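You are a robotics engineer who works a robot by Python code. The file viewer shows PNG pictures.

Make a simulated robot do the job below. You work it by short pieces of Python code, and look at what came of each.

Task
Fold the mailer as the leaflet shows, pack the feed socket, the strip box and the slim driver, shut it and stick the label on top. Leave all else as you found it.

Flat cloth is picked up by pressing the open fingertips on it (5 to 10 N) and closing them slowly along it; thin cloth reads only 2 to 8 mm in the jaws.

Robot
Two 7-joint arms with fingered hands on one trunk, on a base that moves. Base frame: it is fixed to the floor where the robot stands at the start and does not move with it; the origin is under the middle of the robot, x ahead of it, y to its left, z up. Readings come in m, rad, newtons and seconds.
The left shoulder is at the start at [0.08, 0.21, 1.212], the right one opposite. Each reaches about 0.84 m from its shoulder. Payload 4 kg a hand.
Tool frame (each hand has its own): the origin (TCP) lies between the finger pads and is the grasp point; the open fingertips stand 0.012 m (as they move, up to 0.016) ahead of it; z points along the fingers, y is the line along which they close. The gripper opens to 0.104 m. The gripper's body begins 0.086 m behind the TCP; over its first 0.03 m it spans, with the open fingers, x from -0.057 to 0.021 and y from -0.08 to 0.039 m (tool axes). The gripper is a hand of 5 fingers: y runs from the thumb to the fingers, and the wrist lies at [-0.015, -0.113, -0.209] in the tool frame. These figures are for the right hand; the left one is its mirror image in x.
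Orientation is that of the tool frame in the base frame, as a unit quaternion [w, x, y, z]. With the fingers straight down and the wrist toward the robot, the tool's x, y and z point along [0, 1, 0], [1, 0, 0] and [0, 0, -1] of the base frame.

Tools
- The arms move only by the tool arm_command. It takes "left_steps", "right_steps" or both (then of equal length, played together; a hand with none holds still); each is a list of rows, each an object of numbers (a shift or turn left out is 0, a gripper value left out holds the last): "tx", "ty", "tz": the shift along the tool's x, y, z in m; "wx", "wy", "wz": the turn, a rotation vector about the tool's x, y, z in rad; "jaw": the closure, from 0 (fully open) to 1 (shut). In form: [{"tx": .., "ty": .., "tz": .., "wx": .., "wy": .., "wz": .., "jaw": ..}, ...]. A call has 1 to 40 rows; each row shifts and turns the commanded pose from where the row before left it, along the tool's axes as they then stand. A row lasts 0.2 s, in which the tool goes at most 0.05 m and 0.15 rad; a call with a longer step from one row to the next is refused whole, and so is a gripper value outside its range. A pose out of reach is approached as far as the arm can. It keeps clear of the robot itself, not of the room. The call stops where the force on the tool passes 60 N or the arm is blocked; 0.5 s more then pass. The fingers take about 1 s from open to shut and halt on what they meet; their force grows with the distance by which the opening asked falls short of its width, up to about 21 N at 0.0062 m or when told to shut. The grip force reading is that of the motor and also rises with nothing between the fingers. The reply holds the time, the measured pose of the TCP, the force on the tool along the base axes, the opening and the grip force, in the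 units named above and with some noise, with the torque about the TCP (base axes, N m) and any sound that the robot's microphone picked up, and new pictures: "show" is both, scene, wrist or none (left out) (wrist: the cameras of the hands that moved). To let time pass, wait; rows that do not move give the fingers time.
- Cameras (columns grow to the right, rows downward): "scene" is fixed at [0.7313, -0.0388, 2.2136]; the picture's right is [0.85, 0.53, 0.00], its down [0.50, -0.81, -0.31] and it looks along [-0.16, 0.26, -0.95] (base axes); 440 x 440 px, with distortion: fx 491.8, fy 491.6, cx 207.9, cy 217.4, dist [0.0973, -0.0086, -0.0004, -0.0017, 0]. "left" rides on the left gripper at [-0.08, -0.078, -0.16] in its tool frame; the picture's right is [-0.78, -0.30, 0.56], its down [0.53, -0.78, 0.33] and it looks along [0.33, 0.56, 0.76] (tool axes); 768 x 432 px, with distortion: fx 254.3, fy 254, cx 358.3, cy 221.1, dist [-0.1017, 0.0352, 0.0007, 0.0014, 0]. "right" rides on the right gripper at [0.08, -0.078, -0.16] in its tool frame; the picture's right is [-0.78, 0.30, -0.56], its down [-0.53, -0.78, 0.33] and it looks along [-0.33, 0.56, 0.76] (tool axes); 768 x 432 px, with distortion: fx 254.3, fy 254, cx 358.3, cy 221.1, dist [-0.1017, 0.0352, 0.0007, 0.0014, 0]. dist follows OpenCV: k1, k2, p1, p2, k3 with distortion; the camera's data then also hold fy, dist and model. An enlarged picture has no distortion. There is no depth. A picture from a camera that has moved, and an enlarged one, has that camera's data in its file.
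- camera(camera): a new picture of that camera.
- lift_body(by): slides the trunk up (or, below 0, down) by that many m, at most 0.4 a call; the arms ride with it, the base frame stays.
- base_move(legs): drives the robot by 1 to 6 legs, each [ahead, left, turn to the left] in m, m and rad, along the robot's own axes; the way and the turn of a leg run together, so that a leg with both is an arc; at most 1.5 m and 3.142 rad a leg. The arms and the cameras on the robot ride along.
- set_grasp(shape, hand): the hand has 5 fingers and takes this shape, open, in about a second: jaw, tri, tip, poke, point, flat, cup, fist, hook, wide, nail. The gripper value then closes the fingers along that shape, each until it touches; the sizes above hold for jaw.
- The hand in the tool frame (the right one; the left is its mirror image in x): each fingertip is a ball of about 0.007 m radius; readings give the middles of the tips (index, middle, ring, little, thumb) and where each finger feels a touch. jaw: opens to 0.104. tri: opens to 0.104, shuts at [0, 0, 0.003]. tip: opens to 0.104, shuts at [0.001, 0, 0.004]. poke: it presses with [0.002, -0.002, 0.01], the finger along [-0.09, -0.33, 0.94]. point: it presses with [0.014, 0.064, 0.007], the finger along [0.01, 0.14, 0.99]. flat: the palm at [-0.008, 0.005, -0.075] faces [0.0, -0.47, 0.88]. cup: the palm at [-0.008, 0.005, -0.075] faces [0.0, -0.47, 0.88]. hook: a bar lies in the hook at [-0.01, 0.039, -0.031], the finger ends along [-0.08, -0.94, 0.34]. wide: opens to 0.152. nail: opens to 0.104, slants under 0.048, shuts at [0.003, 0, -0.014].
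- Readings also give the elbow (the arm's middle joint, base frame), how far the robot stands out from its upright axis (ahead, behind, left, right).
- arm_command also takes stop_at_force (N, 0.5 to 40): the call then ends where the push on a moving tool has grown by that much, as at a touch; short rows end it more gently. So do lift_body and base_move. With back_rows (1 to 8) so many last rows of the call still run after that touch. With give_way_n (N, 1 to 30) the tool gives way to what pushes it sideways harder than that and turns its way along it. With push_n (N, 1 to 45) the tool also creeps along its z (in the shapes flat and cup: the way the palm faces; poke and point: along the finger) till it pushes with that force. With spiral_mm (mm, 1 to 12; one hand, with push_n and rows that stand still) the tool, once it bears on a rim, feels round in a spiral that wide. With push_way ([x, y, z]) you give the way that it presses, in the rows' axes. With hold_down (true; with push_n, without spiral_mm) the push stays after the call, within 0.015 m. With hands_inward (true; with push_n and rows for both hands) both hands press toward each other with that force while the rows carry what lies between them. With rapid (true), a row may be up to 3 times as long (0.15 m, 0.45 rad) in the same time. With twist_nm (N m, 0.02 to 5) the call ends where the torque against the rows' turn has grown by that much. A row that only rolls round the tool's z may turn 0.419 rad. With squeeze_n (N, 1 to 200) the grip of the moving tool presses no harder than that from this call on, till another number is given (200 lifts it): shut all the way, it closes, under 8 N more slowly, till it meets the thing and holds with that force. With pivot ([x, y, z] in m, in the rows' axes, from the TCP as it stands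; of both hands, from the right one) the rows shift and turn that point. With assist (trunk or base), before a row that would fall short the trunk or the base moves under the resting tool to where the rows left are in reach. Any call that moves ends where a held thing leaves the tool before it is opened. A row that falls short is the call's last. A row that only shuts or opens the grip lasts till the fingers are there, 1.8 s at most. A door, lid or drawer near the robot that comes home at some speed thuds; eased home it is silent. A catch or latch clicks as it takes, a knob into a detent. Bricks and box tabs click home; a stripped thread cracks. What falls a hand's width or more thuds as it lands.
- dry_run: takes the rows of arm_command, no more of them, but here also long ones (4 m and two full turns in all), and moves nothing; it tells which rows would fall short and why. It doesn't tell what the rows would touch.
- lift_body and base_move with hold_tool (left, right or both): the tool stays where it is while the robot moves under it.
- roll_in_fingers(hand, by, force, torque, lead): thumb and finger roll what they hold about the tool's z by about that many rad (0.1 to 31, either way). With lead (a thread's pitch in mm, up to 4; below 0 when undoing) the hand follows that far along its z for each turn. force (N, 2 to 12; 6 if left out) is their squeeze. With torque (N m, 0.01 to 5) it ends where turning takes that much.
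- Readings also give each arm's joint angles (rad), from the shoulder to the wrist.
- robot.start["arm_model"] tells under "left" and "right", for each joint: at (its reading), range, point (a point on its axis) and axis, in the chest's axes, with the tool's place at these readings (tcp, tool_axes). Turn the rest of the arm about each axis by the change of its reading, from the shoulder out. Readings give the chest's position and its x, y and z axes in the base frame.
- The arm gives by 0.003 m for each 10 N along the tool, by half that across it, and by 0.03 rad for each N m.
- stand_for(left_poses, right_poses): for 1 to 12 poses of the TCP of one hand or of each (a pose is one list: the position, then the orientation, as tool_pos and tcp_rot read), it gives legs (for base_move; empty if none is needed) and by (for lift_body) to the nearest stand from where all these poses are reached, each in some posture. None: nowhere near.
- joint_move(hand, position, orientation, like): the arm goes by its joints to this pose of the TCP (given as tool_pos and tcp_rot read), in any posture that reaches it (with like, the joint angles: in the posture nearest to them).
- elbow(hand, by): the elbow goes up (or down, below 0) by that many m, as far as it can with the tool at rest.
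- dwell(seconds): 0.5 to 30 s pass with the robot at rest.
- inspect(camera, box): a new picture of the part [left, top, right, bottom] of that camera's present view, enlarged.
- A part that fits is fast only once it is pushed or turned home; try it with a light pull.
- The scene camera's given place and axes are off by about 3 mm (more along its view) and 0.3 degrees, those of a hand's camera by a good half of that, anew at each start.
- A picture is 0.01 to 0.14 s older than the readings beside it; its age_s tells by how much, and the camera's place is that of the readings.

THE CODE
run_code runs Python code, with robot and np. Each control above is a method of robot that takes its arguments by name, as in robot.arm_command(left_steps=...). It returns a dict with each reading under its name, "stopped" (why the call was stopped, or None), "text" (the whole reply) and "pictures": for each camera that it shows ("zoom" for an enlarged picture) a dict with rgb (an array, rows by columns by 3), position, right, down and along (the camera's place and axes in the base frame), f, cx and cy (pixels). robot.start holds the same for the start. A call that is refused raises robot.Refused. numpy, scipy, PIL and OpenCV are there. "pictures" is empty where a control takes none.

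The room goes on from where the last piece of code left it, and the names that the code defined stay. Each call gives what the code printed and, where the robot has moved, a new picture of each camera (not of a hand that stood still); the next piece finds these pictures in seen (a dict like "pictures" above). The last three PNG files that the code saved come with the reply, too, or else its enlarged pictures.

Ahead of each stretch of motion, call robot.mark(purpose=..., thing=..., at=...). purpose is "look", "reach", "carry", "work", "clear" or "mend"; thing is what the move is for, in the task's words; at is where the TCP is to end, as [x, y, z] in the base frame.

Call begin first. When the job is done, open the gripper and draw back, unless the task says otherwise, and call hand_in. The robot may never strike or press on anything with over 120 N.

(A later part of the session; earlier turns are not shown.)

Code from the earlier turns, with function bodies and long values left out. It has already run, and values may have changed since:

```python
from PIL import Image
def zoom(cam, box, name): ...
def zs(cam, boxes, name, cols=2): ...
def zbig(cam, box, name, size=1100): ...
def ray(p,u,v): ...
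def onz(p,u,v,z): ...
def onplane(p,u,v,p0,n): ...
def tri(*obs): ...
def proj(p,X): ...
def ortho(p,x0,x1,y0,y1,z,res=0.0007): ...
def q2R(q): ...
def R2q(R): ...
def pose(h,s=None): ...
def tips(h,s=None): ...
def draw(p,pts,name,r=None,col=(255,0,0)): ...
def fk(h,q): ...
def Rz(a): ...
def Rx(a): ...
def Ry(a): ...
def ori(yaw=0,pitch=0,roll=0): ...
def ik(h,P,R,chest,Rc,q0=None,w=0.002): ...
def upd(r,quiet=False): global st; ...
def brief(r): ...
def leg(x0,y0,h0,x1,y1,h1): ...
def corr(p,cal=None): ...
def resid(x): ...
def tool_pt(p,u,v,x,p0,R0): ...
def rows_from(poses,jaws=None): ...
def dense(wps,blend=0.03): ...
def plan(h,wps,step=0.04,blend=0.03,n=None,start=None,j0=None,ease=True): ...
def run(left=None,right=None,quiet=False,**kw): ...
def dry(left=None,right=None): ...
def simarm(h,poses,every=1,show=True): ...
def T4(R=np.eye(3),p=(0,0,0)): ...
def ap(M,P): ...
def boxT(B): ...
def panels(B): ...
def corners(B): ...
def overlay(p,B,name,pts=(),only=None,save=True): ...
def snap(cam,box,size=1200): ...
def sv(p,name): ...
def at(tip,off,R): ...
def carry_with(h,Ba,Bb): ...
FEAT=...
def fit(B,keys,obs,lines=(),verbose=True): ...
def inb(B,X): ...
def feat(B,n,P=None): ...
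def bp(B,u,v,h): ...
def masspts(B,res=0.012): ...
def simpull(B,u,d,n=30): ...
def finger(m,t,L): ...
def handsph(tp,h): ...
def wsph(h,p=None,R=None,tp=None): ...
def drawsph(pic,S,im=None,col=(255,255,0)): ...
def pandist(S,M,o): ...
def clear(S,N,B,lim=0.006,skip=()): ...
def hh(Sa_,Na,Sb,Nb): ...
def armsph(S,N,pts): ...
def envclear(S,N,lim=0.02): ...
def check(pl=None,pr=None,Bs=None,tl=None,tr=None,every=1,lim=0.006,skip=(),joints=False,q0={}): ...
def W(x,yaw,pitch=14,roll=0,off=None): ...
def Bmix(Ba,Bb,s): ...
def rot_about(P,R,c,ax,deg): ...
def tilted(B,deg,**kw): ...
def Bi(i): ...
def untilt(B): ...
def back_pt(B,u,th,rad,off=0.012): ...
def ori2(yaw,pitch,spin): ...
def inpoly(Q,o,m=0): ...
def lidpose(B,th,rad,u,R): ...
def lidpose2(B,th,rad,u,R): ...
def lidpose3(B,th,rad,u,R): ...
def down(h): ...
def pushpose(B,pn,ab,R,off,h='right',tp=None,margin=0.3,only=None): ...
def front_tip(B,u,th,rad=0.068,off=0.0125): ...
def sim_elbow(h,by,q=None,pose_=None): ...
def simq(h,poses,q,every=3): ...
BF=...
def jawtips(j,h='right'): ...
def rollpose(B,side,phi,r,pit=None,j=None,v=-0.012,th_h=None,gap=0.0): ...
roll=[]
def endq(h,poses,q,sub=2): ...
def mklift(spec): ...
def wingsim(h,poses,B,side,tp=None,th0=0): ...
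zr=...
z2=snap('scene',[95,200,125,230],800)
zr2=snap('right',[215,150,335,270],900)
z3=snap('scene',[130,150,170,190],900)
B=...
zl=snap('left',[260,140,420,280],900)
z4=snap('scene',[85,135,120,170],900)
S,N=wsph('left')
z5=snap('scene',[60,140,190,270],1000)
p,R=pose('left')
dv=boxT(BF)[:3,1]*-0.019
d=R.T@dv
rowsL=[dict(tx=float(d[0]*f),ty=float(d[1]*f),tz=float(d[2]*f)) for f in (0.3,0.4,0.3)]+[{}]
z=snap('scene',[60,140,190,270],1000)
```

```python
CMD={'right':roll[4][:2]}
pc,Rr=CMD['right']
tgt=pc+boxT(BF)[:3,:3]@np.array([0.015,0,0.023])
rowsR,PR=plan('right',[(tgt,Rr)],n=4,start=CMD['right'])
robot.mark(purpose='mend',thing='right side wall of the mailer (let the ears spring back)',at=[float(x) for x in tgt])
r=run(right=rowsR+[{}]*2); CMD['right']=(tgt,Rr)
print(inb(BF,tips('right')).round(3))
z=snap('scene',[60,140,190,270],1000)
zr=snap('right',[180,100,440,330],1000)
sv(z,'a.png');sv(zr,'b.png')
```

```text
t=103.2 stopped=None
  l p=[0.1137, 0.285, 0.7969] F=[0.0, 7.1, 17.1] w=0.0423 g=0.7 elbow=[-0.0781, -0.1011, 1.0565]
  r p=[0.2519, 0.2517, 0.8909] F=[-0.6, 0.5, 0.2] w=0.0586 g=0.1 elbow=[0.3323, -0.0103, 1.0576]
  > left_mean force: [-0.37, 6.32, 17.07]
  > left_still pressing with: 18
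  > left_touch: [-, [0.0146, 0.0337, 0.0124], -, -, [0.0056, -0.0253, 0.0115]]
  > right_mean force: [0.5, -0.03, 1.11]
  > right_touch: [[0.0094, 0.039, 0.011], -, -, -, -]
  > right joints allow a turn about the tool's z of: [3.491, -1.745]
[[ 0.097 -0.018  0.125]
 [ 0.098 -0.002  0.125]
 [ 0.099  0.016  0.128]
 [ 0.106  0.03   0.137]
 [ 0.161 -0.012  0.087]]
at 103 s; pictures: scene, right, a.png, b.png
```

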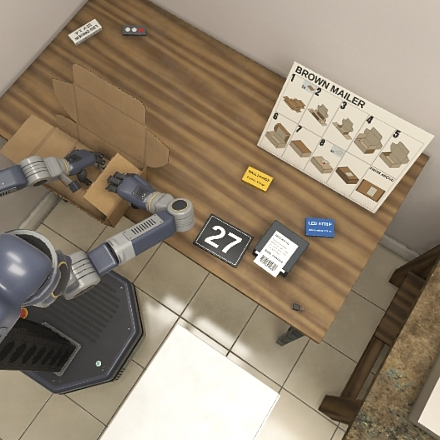

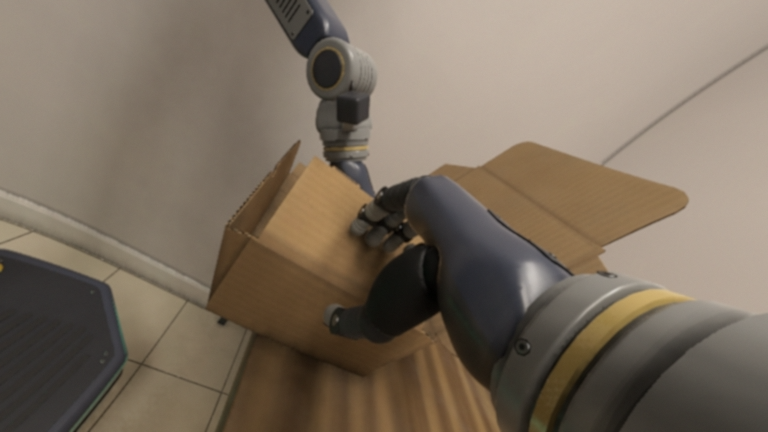

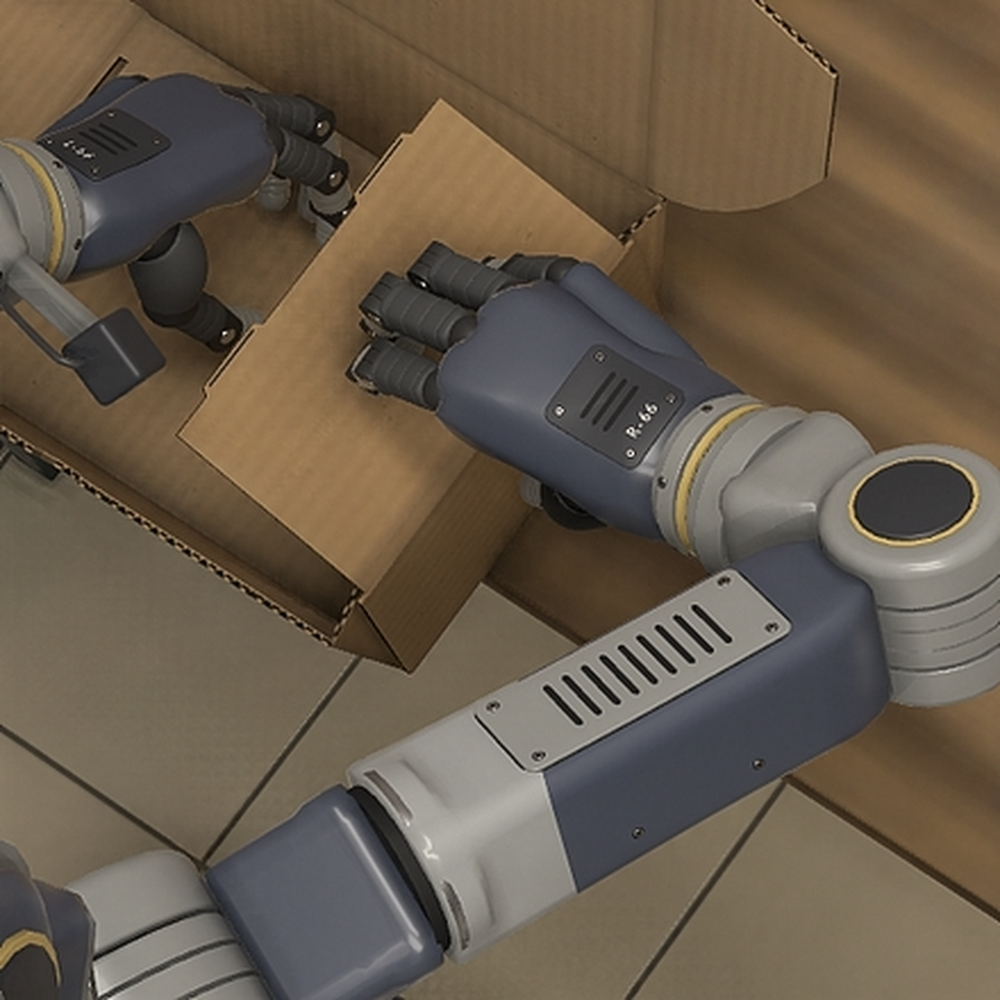

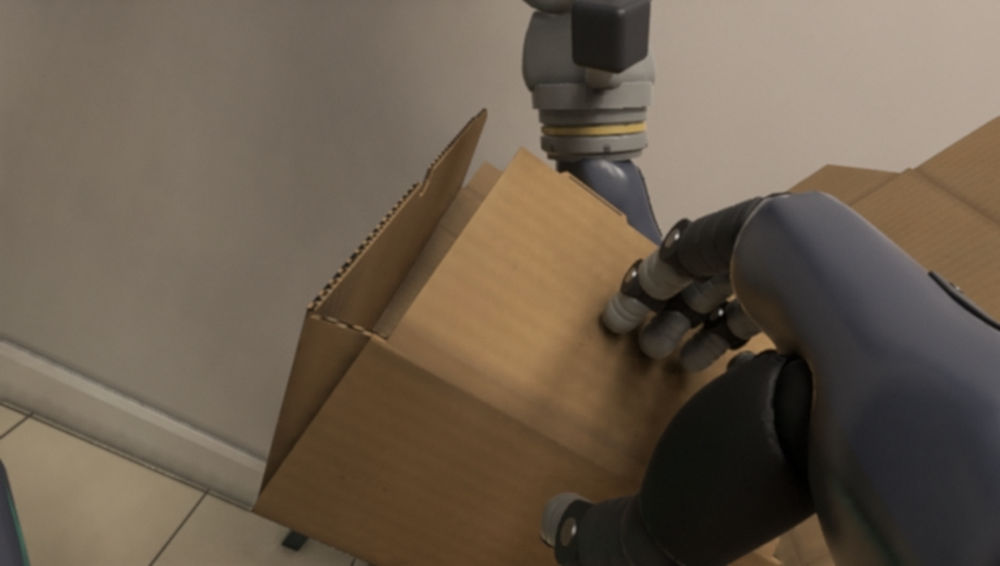

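```python
z2=snap('scene',[95,200,125,230],800)
z3=snap('scene',[130,155,160,185],800)
zr2=snap('right',[205,185,295,265],900)
sv(z2,'a.png');sv(z3,'b.png');sv(zr2,'c.png')
```

```text
at 103 s; pictures: a.png, b.png, c.png
```

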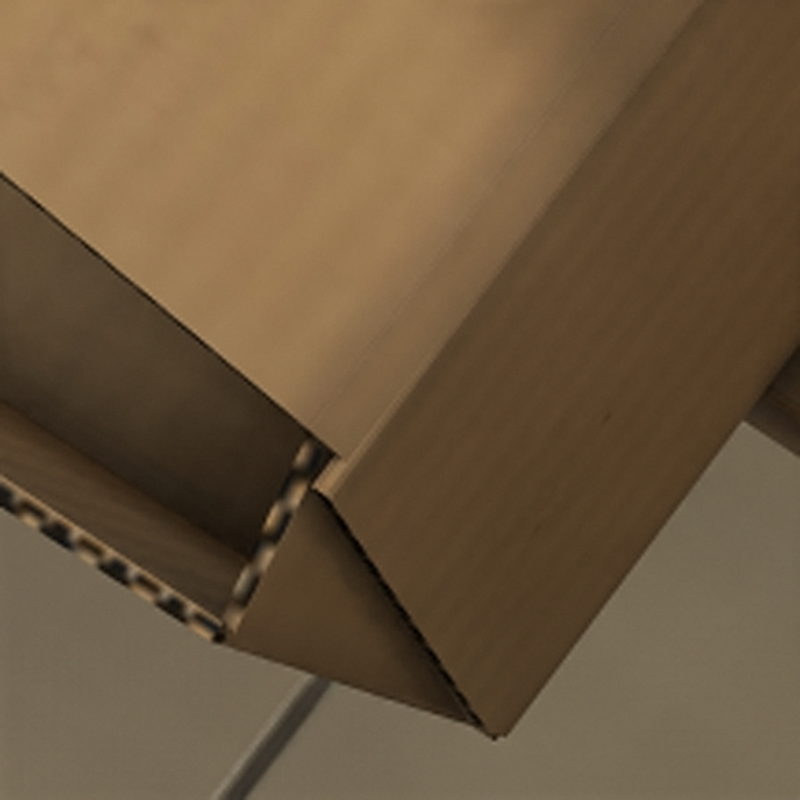

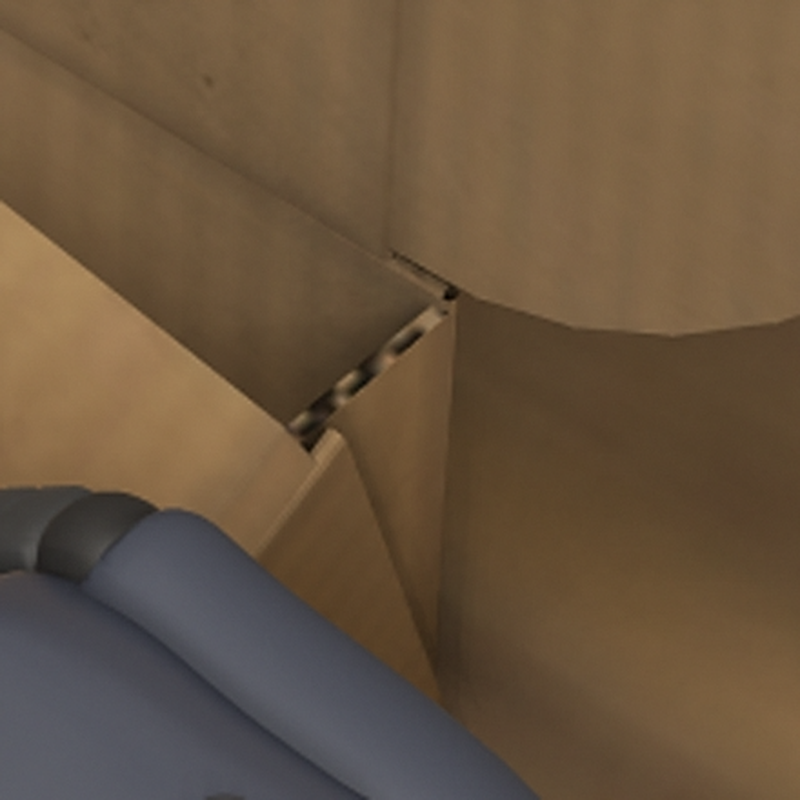

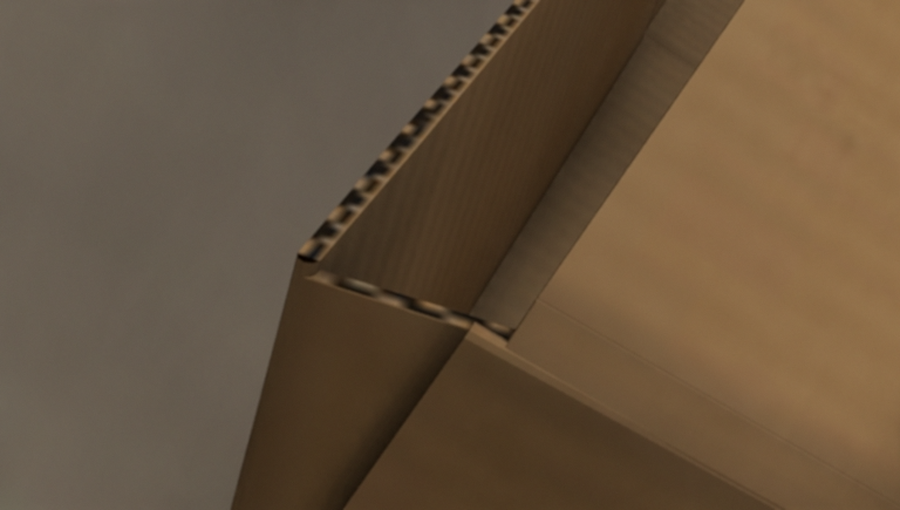

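```python
FEAT['eFRh']=('eFR',(0.084,0.0)); FEAT['eBRh']=('eBR',(-0.084,0.0)); FEAT['eFLh']=('eFL',(-0.084,0.0)); FEAT['eBLh']=('eBL',(0.084,0.0))
FEAT['RiNear']=('iR',(0.083,0.0))
B=fit(dict(BF,oR=91,bR=60,iR=0,back=76,front=79,eFR=100,eBR=100),['x','y','yaw','oR','bR','back','front','eFR','eBR'],
 [(z,'RtipFar.o',441,99),(z,'RtipNear.o',177,434),(zr,'RtipNear.o',522,147),(z2,'RshNear.o',325,495),(z3,'RshFar.o',340,435),(z,'flapR.m',836,75),(z2,'frontR.m',220,638),(zr2,'frontR.m',305,257),(z3,'backR.m',453,293),(z2,'baseFR.o',495,738)],
 [(z2,'eFRh.m','earFR2.m',310,452),(z2,'eFRh.m','earFR2.m',240,600),(z3,'eBRh.m','earBR2.m',302,428),(z3,'eBRh.m','earBR2.m',420,327)])
for n in('earFR2.m','earBR2.m','eFRh.m','eBRh.m','RshNear','RiNear'): print(n,inb(B,feat(B,n)).round(4))
overlay(z2,B,'a.png');overlay(z3,B,'b.png')
```

```text
{'x': 0.12, 'y': 0.2663, 'yaw': -1.048, 'oR': 91.0444, 'bR': 55.4533, 'back': 76.0181, 'front': 79.7246, 'eFR': 105.3052, 'eBR': 101.4166} res mm [-0.4 -1.4 -0.2  0.3 -2.4 -3.5  1.  -0.4  0.8 -0.2  0.3  0.7  0.4 -1.7 -1.1 -1.6  0.  -1.9 -2.9 -0.5 -0.1  1.6  0.1 -0.8]
earFR2.m [ 0.1169 -0.0484  0.0896]
earBR2.m [0.1207 0.0535 0.0922]
eFRh.m [ 0.1319 -0.103   0.0827]
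eBRh.m [0.132  0.1084 0.0816]
RshNear [ 0.1304 -0.0875  0.089 ]
RiNear [ 0.1241 -0.083   0.0931]
at 103 s; pictures: a.png, b.png
```

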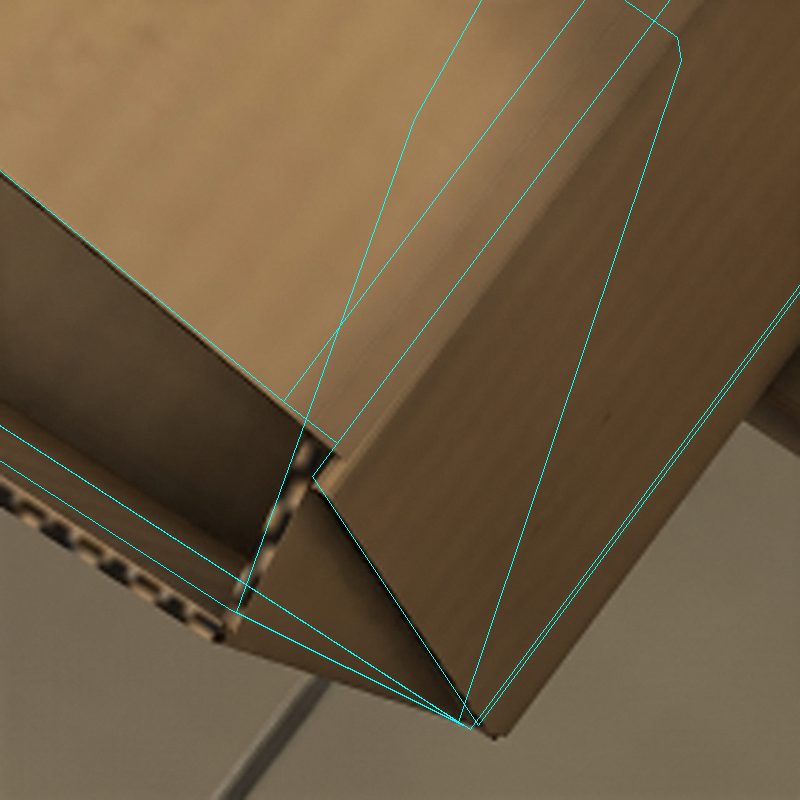

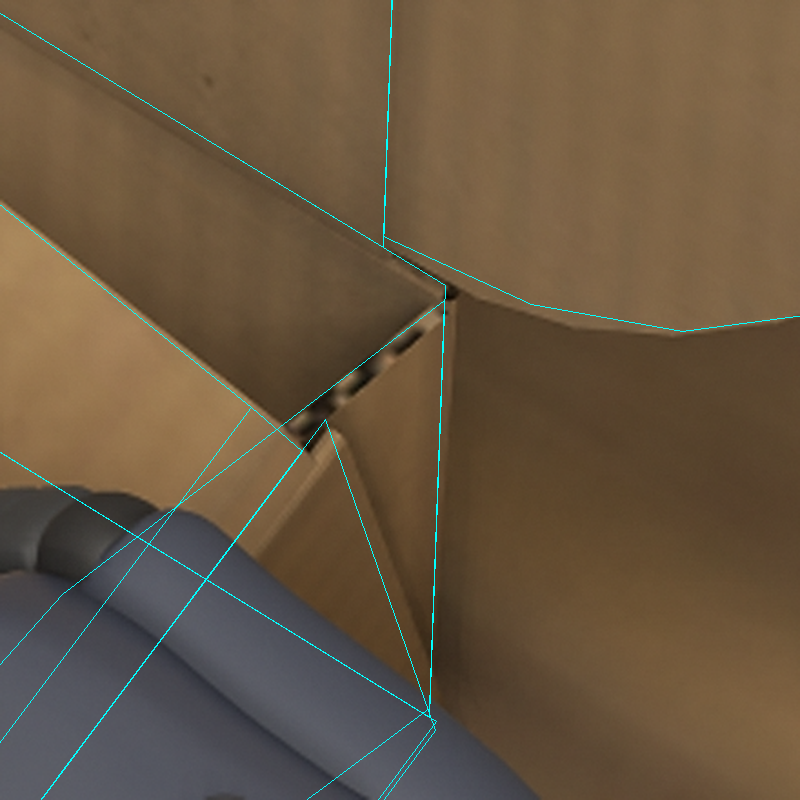

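```python
BF=dict(B,x=0.1203); yb=BF['yaw']
RL=ori(yb,0,-11)
def Lp(u,v,h,R=None,j=None,B=None):
    w=(bp(B or BF,u,v,h),RL if R is None else R); return w if j is None else w+(j,)
w1=[Lp(-0.012,0.012,0.06,j=0.55),Lp(-0.035,-0.035,0.122,j=0.45),Lp(-0.05,-0.088,0.112,j=0.35)]
rowsA,PA=plan('left',w1,step=0.04,blend=0.025)
jj=[r_.get('jaw',0.6) for r_ in [{}]+rowsA]
qq=check(pl=PA,Bs=BF,tl=lambda i:jawtips(jj[i],'left'),joints=True,lim=0.012)
t=dry(left=rowsA)
```

```text
0 cam-idx 58  | L: base/idxtip(in)6 base/mid(in)9 base/midtip(in)2 base/ring(in)11 base/ringtip(in)3 base/thumbtip(in)3 TABLE/midtip 5 [-0.7  -0.09  0.23  1.39 -0.19 -0.6   0.61] | R: iR/idxtip(out)1 iR/mid(out)10 iR/midtip(out)2 iR/ringtip(out)5  
1 cam-idx 65  | L:   [-0.7  -0.1   0.23  1.46 -0.17 -0.67  0.6 ]
2 thenar-mid 89  | L:   [-0.7  -0.14  0.23  1.61 -0.13 -0.82  0.58]
3 idx-mid 99  | L:   [-0.7  -0.21  0.22  1.76 -0.12 -0.9   0.58]
4 idx-mid 105  | L:   [-0.7  -0.3   0.2   1.9  -0.12 -0.95  0.6 ]
5 idx-mid 117  | L:   [-0.69 -0.44  0.15  1.97 -0.15 -0.9   0.67]
6 idx-mid 124  | L:   [-0.68 -0.5   0.12  1.99 -0.18 -0.87  0.7 ]
every row is in reach
at 103 s; pictures: scene
```

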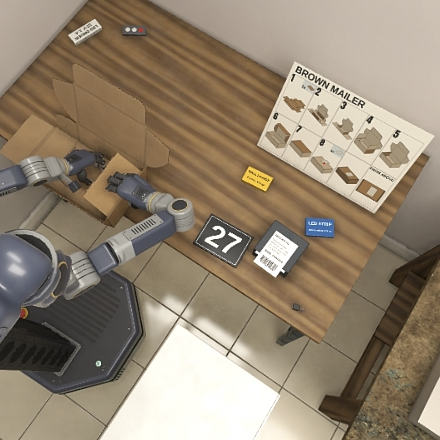

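```python
p,R=pose('left')
start=(p+np.array([0,-0.007,-0.008]),R)
w1=[Lp(-0.008,0.019,0.022,j=0.6),Lp(-0.012,0.014,0.06,j=0.55),Lp(-0.035,-0.035,0.125,j=0.45),Lp(-0.05,-0.088,0.114,j=0.35)]
rowsA,PA=plan('left',w1,step=0.035,blend=0.02,start=start)
t=dry(left=rowsA)
if 'every row' in t:
    robot.mark(purpose='reach',thing='front wall of the mailer',at=[float(x) for x in w1[-1][0]])
    r=run(left=rowsA)
    print(inb(BF,pose('left')[0]).round(4),inb(BF,tips('left')).round(3))
    z=snap('scene',[50,130,190,270],1000)
    overlay(z,BF,'ov.png')
```

```text
every row is in reach
t=105.0 stopped=None
  l p=[0.0698, 0.1821, 0.8962] F=[0.7, -0.6, -0.2] w=0.0677 g=0.1 elbow=[-0.1482, -0.1843, 1.0952]
  r p=[0.2516, 0.2518, 0.8908] F=[1.0, -0.1, 1.1] w=0.0592 g=0.0 elbow=[0.335, -0.0089, 1.0582]
  > right_touch: [-, [-0.0083, 0.0359, 0.0126], -, -, -]
  > left joints allow a turn about the tool's z of: [1.745, -1.396]
[-0.049  -0.0852  0.1137] [[-0.042 -0.044  0.11 ]
 [-0.058 -0.046  0.107]
 [-0.077 -0.045  0.108]
 [-0.093 -0.044  0.116]
 [-0.048 -0.126  0.112]]
at 105 s; pictures: scene, left, ov.png
```

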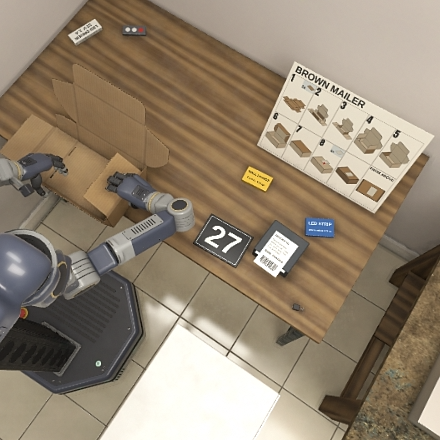

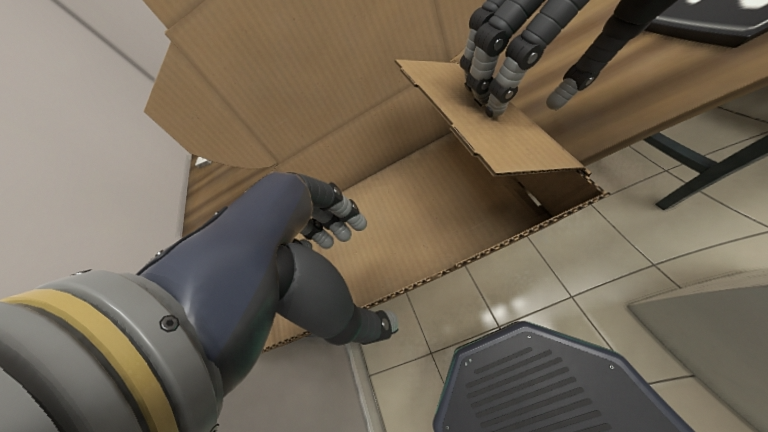

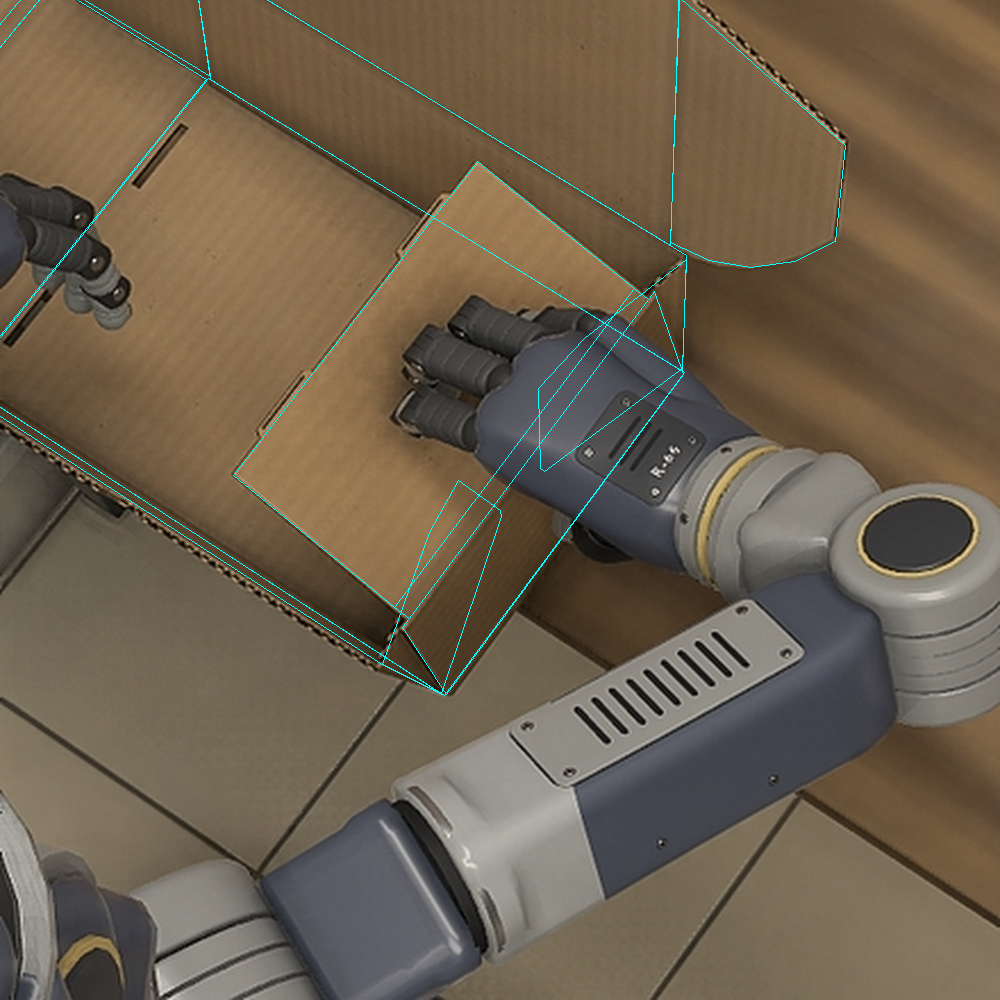

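```python
def flappose(B,side,a,b,spin,back=0.0):
    "jaws astride the lid's side flap, tool y along the flap's outward normal"
    sg=1 if side=='R' else -1
    M=panels(B)['f'+side][0]; Ml=panels(B)['lid'][0]
    y=-M[:3,2]; up=Ml[:3,1]; out=M[:3,1]
    zt=-(np.cos(np.radians(spin))*up+np.sin(np.radians(spin))*out)
    R=np.stack([np.cross(y,zt),y,zt],1)
    return ap(M,[-sg*a,b,-0.0015])-back*zt,R
pf,Rf=flappose(BF,'L',0.113,0.05,25)
print(inb(BF,pf),Rf.round(2))
w2=[Lp(-0.05,-0.084,0.074,j=0.35),Lp(-0.05,-0.061,0.074,j=0.35)]
rows_a,Pa=plan('left',w2,step=0.02,blend=0.008)
w3=[Lp(-0.056,-0.066,0.115,j=0.35),(bp(BF,-0.17,0.02,0.235),ori(yb,-6,-20),0.35),(flappose(BF,'L',0.113,0.05,25,0.062)[0]+[0,-0.004,0],Rf,0.4),(pf,Rf,0.5)]
rows_b,Pb=plan('left',w3,step=0.045,blend=0.025,start=Pa[-1],j0=0.35)
jj=[r_.get('jaw',0.35) for r_ in [{}]+rows_a+rows_b]
qq=check(pl=Pa+Pb[1:],Bs=lambda i:BF if i<len(Pa)-1 else dict(BF,front=89),tl=lambda i:jawtips(jj[i],'left'),joints=True,lim=0.014)
t=dry(left=rows_a+rows_b)
```

```text
[-0.172   0.1389  0.1935] [[-0.91  0.02  0.42]
 [-0.09  0.97 -0.23]
 [-0.41 -0.25 -0.88]]
0 idx-mid 122  | L:   [-0.69 -0.47  0.14  2.   -0.15 -0.92  0.68] | R: iR/idx(out)13 iR/idxtip(out)1 iR/mid(out)10 iR/midtip(out)2 iR/ringtip(out)4  
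1 idx-mid 124  | L: front/thumbtip(out)14  [-0.69 -0.47  0.13  1.93 -0.17 -0.84  0.7 ] | R: iR/idx(out)13 iR/idxtip(out)1 iR/mid(out)10 iR/midtip(out)2 iR/ringtip(out)4  
2 idx-mid 126  | L: front/thumb(out)4 front/thumbtip(out)5  [-0.68 -0.47  0.13  1.86 -0.19 -0.76  0.72] | R: iR/idx(out)13 iR/idxtip(out)1 iR/mid(out)10 iR/midtip(out)2 iR/ringtip(out)4  
3 idx-mid 124  | L: front/thumb(out)-3 front/thumbtip(out)-2  [-0.69 -0.4   0.18  1.82 -0.14 -0.78  0.66] | R: iR/idx(out)13 iR/idxtip(out)1 iR/mid(out)10 iR/midtip(out)2 iR/ringtip(out)4  
4 idx-mid 124  | L: front/thumb(out)10 front/thumbtip(out)4  [-0.7  -0.42  0.19  1.87 -0.13 -0.82  0.64] | R: iR/idx(out)13 iR/idxtip(out)1 iR/mid(out)10 iR/midtip(out)2 iR/ringtip(out)4  
5 idx-mid 130  | L:   [-0.7  -0.43  0.24  1.97 -0.05 -0.9   0.57] | R: iR/idx(out)13 iR/idxtip(out)1 iR/mid(out)10 iR/midtip(out)2 iR/ringtip(out)4  
6 idxtip-mid 151  | L:   [-0.7  -0.38  0.41  2.02  0.16 -1.02  0.37] | R: iR/idx(out)13 iR/idxtip(out)1 iR/mid(out)10 iR/midtip(out)2 iR/ringtip(out)4  
7 idxtip-mid 179  | L:   [-0.66 -0.27  0.58  2.04  0.33 -1.19  0.17] | R: iR/idx(out)13 iR/idxtip(out)1 iR/mid(out)10 iR/midtip(out)2 iR/ringtip(out)4  
8 idxtip-mid 210  | L:   [-0.57 -0.1   0.72  2.02  0.4  -1.4  -0.02] | R: iR/idx(out)13 iR/idxtip(out)1 iR/mid(out)10 iR/midtip(out)2 iR/ringtip(out)4  
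9 idxtip-ring 243  | L:   [-0.44  0.12  0.78  1.97  0.39 -1.61 -0.18] | R: iR/idx(out)13 iR/idxtip(out)1 iR/mid(out)10 iR/midtip(out)2 iR/ringtip(out)4  
10 elbow-elbow 238  | L:   [-0.31  0.34  0.75  1.83  0.29 -1.73 -0.26] | R: iR/idx(out)13 iR/idxtip(out)1 iR/mid(out)10 iR/midtip(out)2 iR/ringtip(out)4  
11 elbow-elbow 243  | L: fL/mid(in)11 fL/midtip(in)11 fL/ringtip(in)14  [-0.23  0.51  0.71  1.64  0.2  -1.75 -0.28] | R: iR/idx(out)13 iR/idxtip(out)1 iR/mid(out)10 iR/midtip(out)2 iR/ringtip(out)4  
12 elbow-idx 255  | L:   [-0.15  0.66  0.67  1.44  0.12 -1.74 -0.27] | R: iR/idx(out)13 iR/idxtip(out)1 iR/mid(out)10 iR/midtip(out)2 iR/ringtip(out)4  
13 elbow-idx 255  | L:   [-0.14  0.68  0.67  1.32  0.11 -1.66 -0.26] | R: iR/idx(out)13 iR/idxtip(out)1 iR/mid(out)10 iR/midtip(out)2 iR/ringtip(out)4  
14 elbow-idx 253  | L:   [-0.18  0.63  0.68  1.31  0.13 -1.6  -0.26] | R: iR/idx(out)13 iR/idxtip(out)1 iR/mid(out)10 iR/midtip(out)2 iR/ringtip(out)4  
15 elbow-elbow 252  | L:   [-0.19  0.61  0.68  1.31  0.13 -1.57 -0.25] | R: iR/idx(out)13 iR/idxtip(out)1 iR/mid(out)10 iR/midtip(out)2 iR/ringtip(out)4  
every row is in reach
at 105 s; pictures: scene
```

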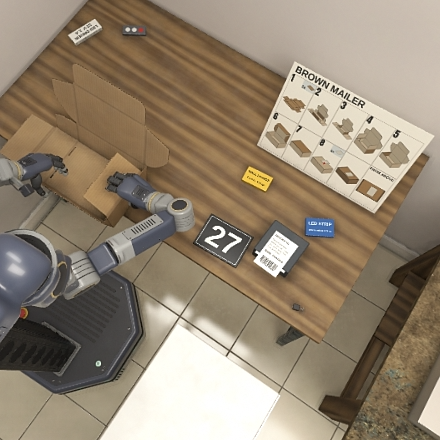

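```python
w2=[Lp(-0.05,-0.089,0.075,j=0.35),Lp(-0.05,-0.063,0.075,j=0.35)]
rows_a,Pa=plan('left',w2,step=0.018,blend=0.008)
w3=[Lp(-0.056,-0.069,0.115,j=0.35),(bp(BF,-0.175,0.02,0.245),ori(yb,-6,-20),0.35),(flappose(BF,'L',0.113,0.05,25,0.068)[0]+[0,-0.004,0],Rf,0.4),(pf,Rf,0.5)]
rows_b,Pb=plan('left',w3,step=0.045,blend=0.025,start=Pa[-1],j0=0.35)
robot.mark(purpose='work',thing='front wall of the mailer (push upright)',at=[float(x) for x in w2[-1][0]])
r=run(left=rows_a)
z=snap('scene',[50,130,190,270],1000); overlay(z,dict(BF,front=89),'ov0.png')
t=dry(left=rows_b)
if 'every row' in t and not r['stopped']:
    robot.mark(purpose='reach',thing='lid flap of the mailer (to hold the back wall upright)',at=[float(x) for x in pf])
    r=run(left=rows_b)
    print(inb(BF,pose('left')[0]).round(4),inb(BF,tips('left')).round(3))
    z=snap('scene',[20,60,200,240],1100)
    overlay(z,dict(BF,front=89),'ov.png')
```

```text
t=106.5 stopped=None
  l p=[0.067, 0.2033, 0.857] F=[0.3, -0.3, -1.6] w=0.0684 g=0.0 elbow=[-0.1371, -0.1671, 1.0836]
  r p=[0.2516, 0.2518, 0.8908] F=[0.0, 1.3, 1.4] w=0.0592 g=0.1 elbow=[0.3353, -0.0082, 1.0586]
  > left_touch: [-, -, -, -, [-0.0002, -0.0357, -0.0031]]
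  > right_touch: [-, [-0.0097, 0.0357, 0.0121], -, -, -]
  > left joints allow a turn about the tool's z of: [1.571, -1.92]
every row is in reach
t=109.9 stopped=None
  l p=[-0.0488, 0.4104, 0.9747] F=[-1.5, 0.5, -0.9] w=0.0516 g=0.0 elbow=[0.0087, 0.1015, 1.1034]
  r p=[0.2518, 0.2519, 0.8906] F=[1.0, -0.1, 0.8] w=0.0596 g=0.0 elbow=[0.336, -0.0087, 1.0564]
  > right_touch: [-, [-0.0093, 0.0374, 0.0131], -, -, -]
  > left joints allow a turn about the tool's z of: [1.396, -2.094]
[-0.1717  0.1409  0.1922] [[-0.164  0.173  0.183]
 [-0.179  0.171  0.177]
 [-0.196  0.171  0.172]
 [-0.214  0.174  0.177]
 [-0.17   0.108  0.198]]
at 110 s; pictures: scene, left, ov0.png, ov.png
```

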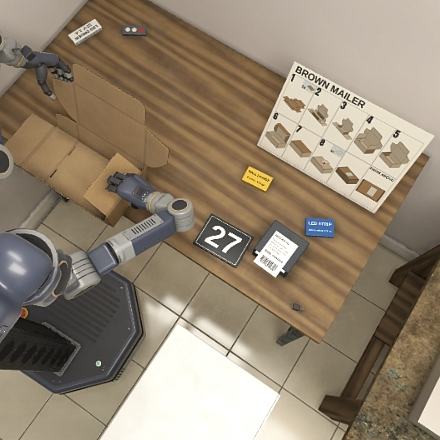

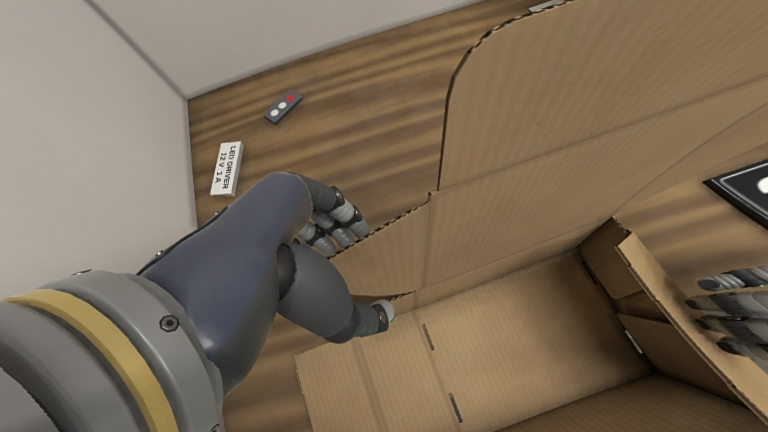

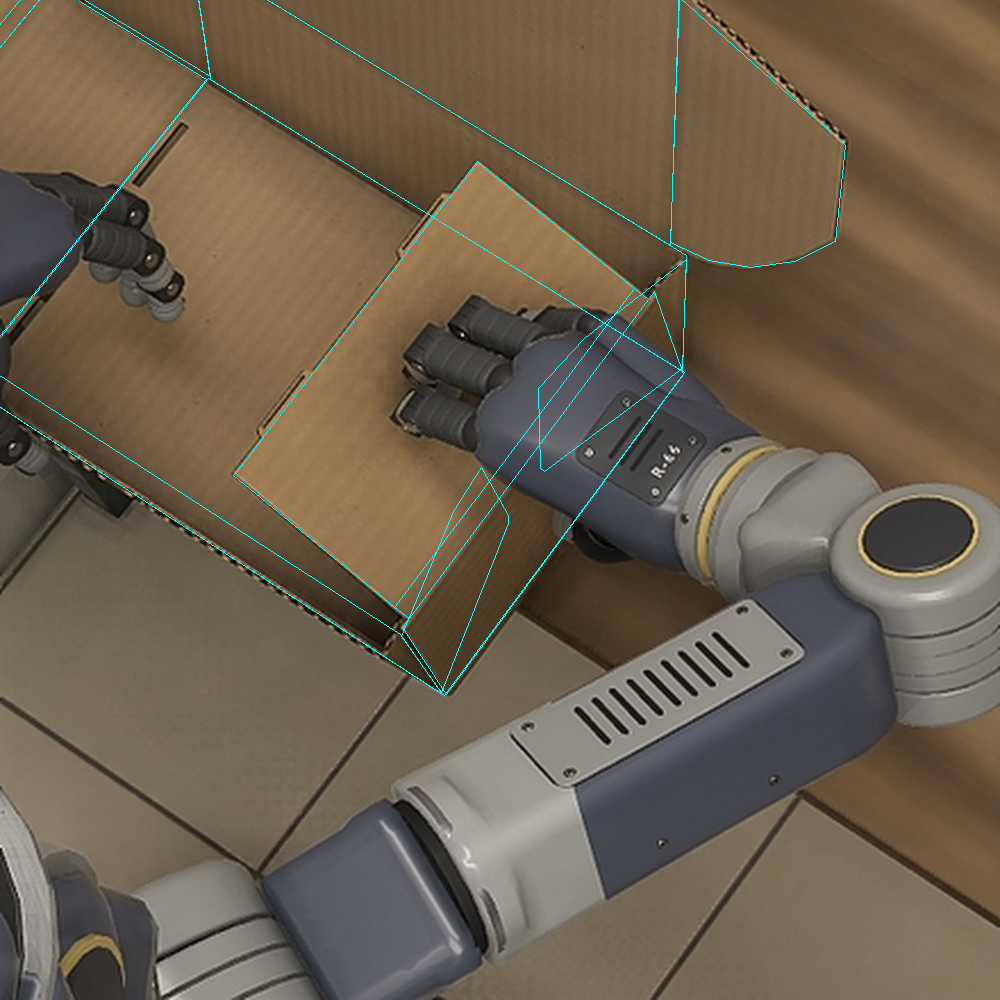

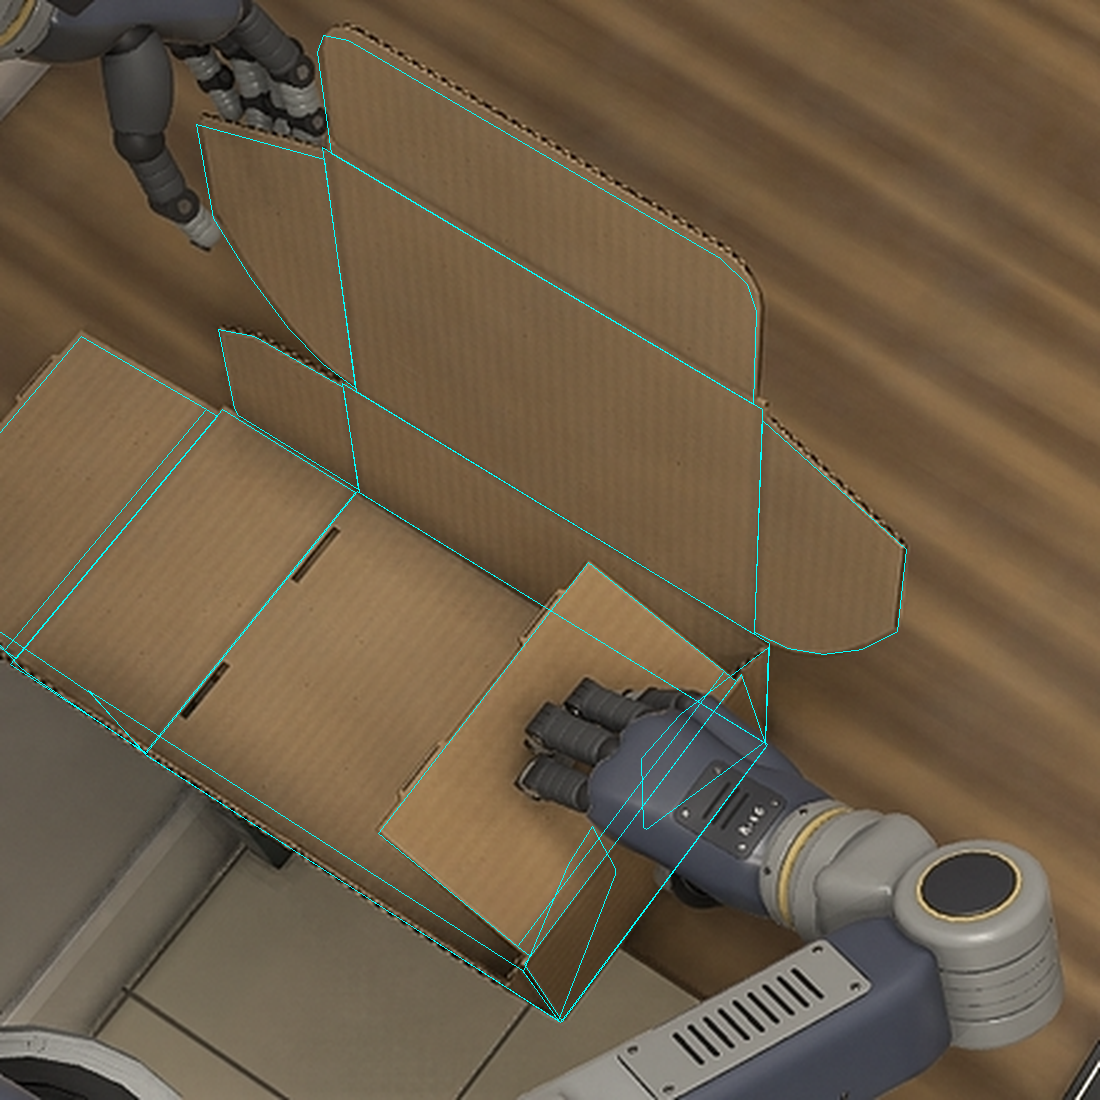

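```python
p,R=pose('left'); c=bp(BF,0,0.0884,0); ax=boxT(BF)[:3,0]
arc=[rot_about(p,R,c,ax,d) for d in (4,8,11.5)]
rowsL,PL=plan('left',arc,step=0.014,blend=0.003)
rowsL=[{'jaw':1.0}]+rowsL
t=dry(left=rowsL)
if 'every row' in t:
    robot.mark(purpose='work',thing='back wall of the mailer (hold upright)',at=[float(x) for x in arc[-1][0]])
    r=run(left=rowsL,squeeze_n=8)
    z=snap('scene',[20,80,200,260],1100)
    overlay(z,dict(BF,front=83,back=87),'ov.png')
```

```text
every row is in reach
t=113.8 stopped=None
  l p=[-0.0517, 0.3697, 0.9802] F=[-2.0, 1.4, 0.3] w=0.0003 g=8.3 elbow=[0.0013, 0.0306, 1.0698]
  r p=[0.2516, 0.2518, 0.8905] F=[1.4, 0.8, 1.1] w=0.0594 g=0.1 elbow=[0.3375, -0.0101, 1.0574]
  > left_touch: [[-0.0072, -0.0007, 0.0042], [0.0114, -0.0019, 0.0041], [0.0273, -0.0035, 0.0003], -, [0.0001, -0.0038, 0.0033]]
  > right_touch: [[0.0101, 0.0407, 0.0117], [-0.0078, 0.037, 0.0121], -, -, -]
  > left joints allow a turn about the tool's z of: [2.793, -3.316]
at 114 s; pictures: scene, left, ov.png
```

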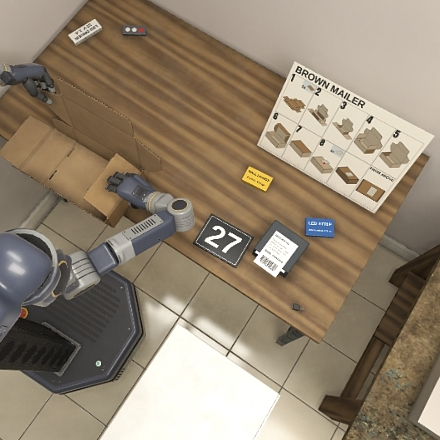

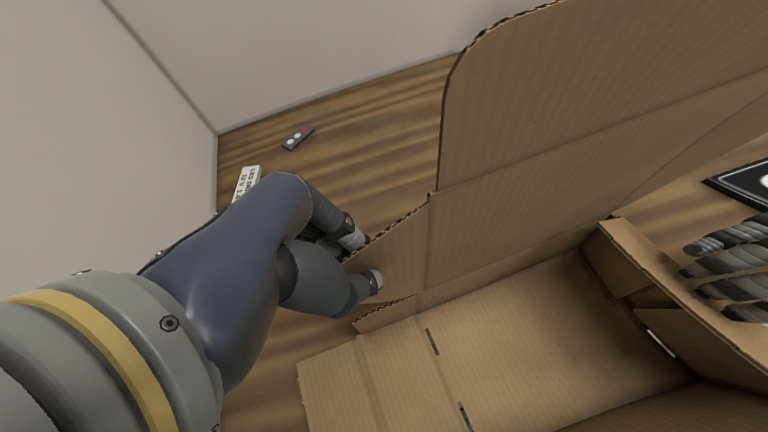

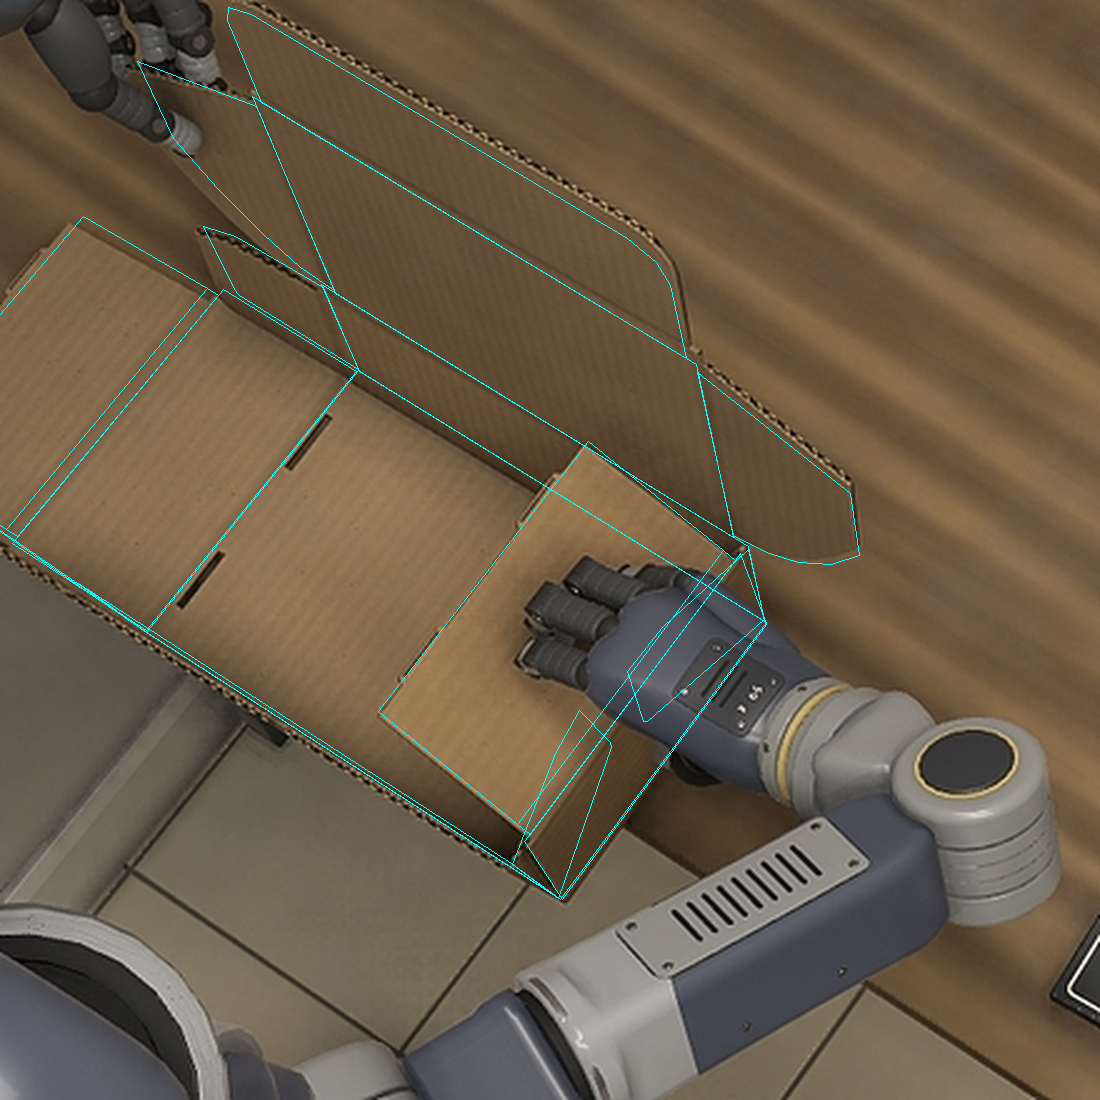

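```python
zl=snap('left',[560,190,768,410],1000); sv(zl,'a.png')
B=fit(dict(BF,front=83,back=86),['x','y','yaw','back','front','oR','bR'],[(z,'slotLfar',308,441),(z,'slotLnear',200,579),(z,'LtipFar',70,224),(z,'flapR.m',852,481),(z,'hingeR',735,535),(z,'RtipFar.o',585,443),(z,'RtipNear.o',381,716),(z,'baseFR.o',562,902),(z,'frontR.m',508,869),(z,'earBL.m',197,233)],[(z,'frontL.m','frontR.m',150,643)])
overlay(zl,B,'b.png',only=['eFR','eBR','oR','iR','bR','base'])
```

```text
{'x': 0.1193, 'y': 0.264, 'yaw': -0.1368, 'back': 86.2411, 'front': 82.6239, 'oR': 89.9437, 'bR': 58.5327} res mm [ 0.4  0.3  0.5  0.3  0.7  0.2  0.3  0.2 -2.2 -0.5  0.3  0.  -0.3  0.1 -0.6 -0.1  0.9 -0.2 -0.9 -2.   0.6]
at 114 s; pictures: a.png, b.png
```

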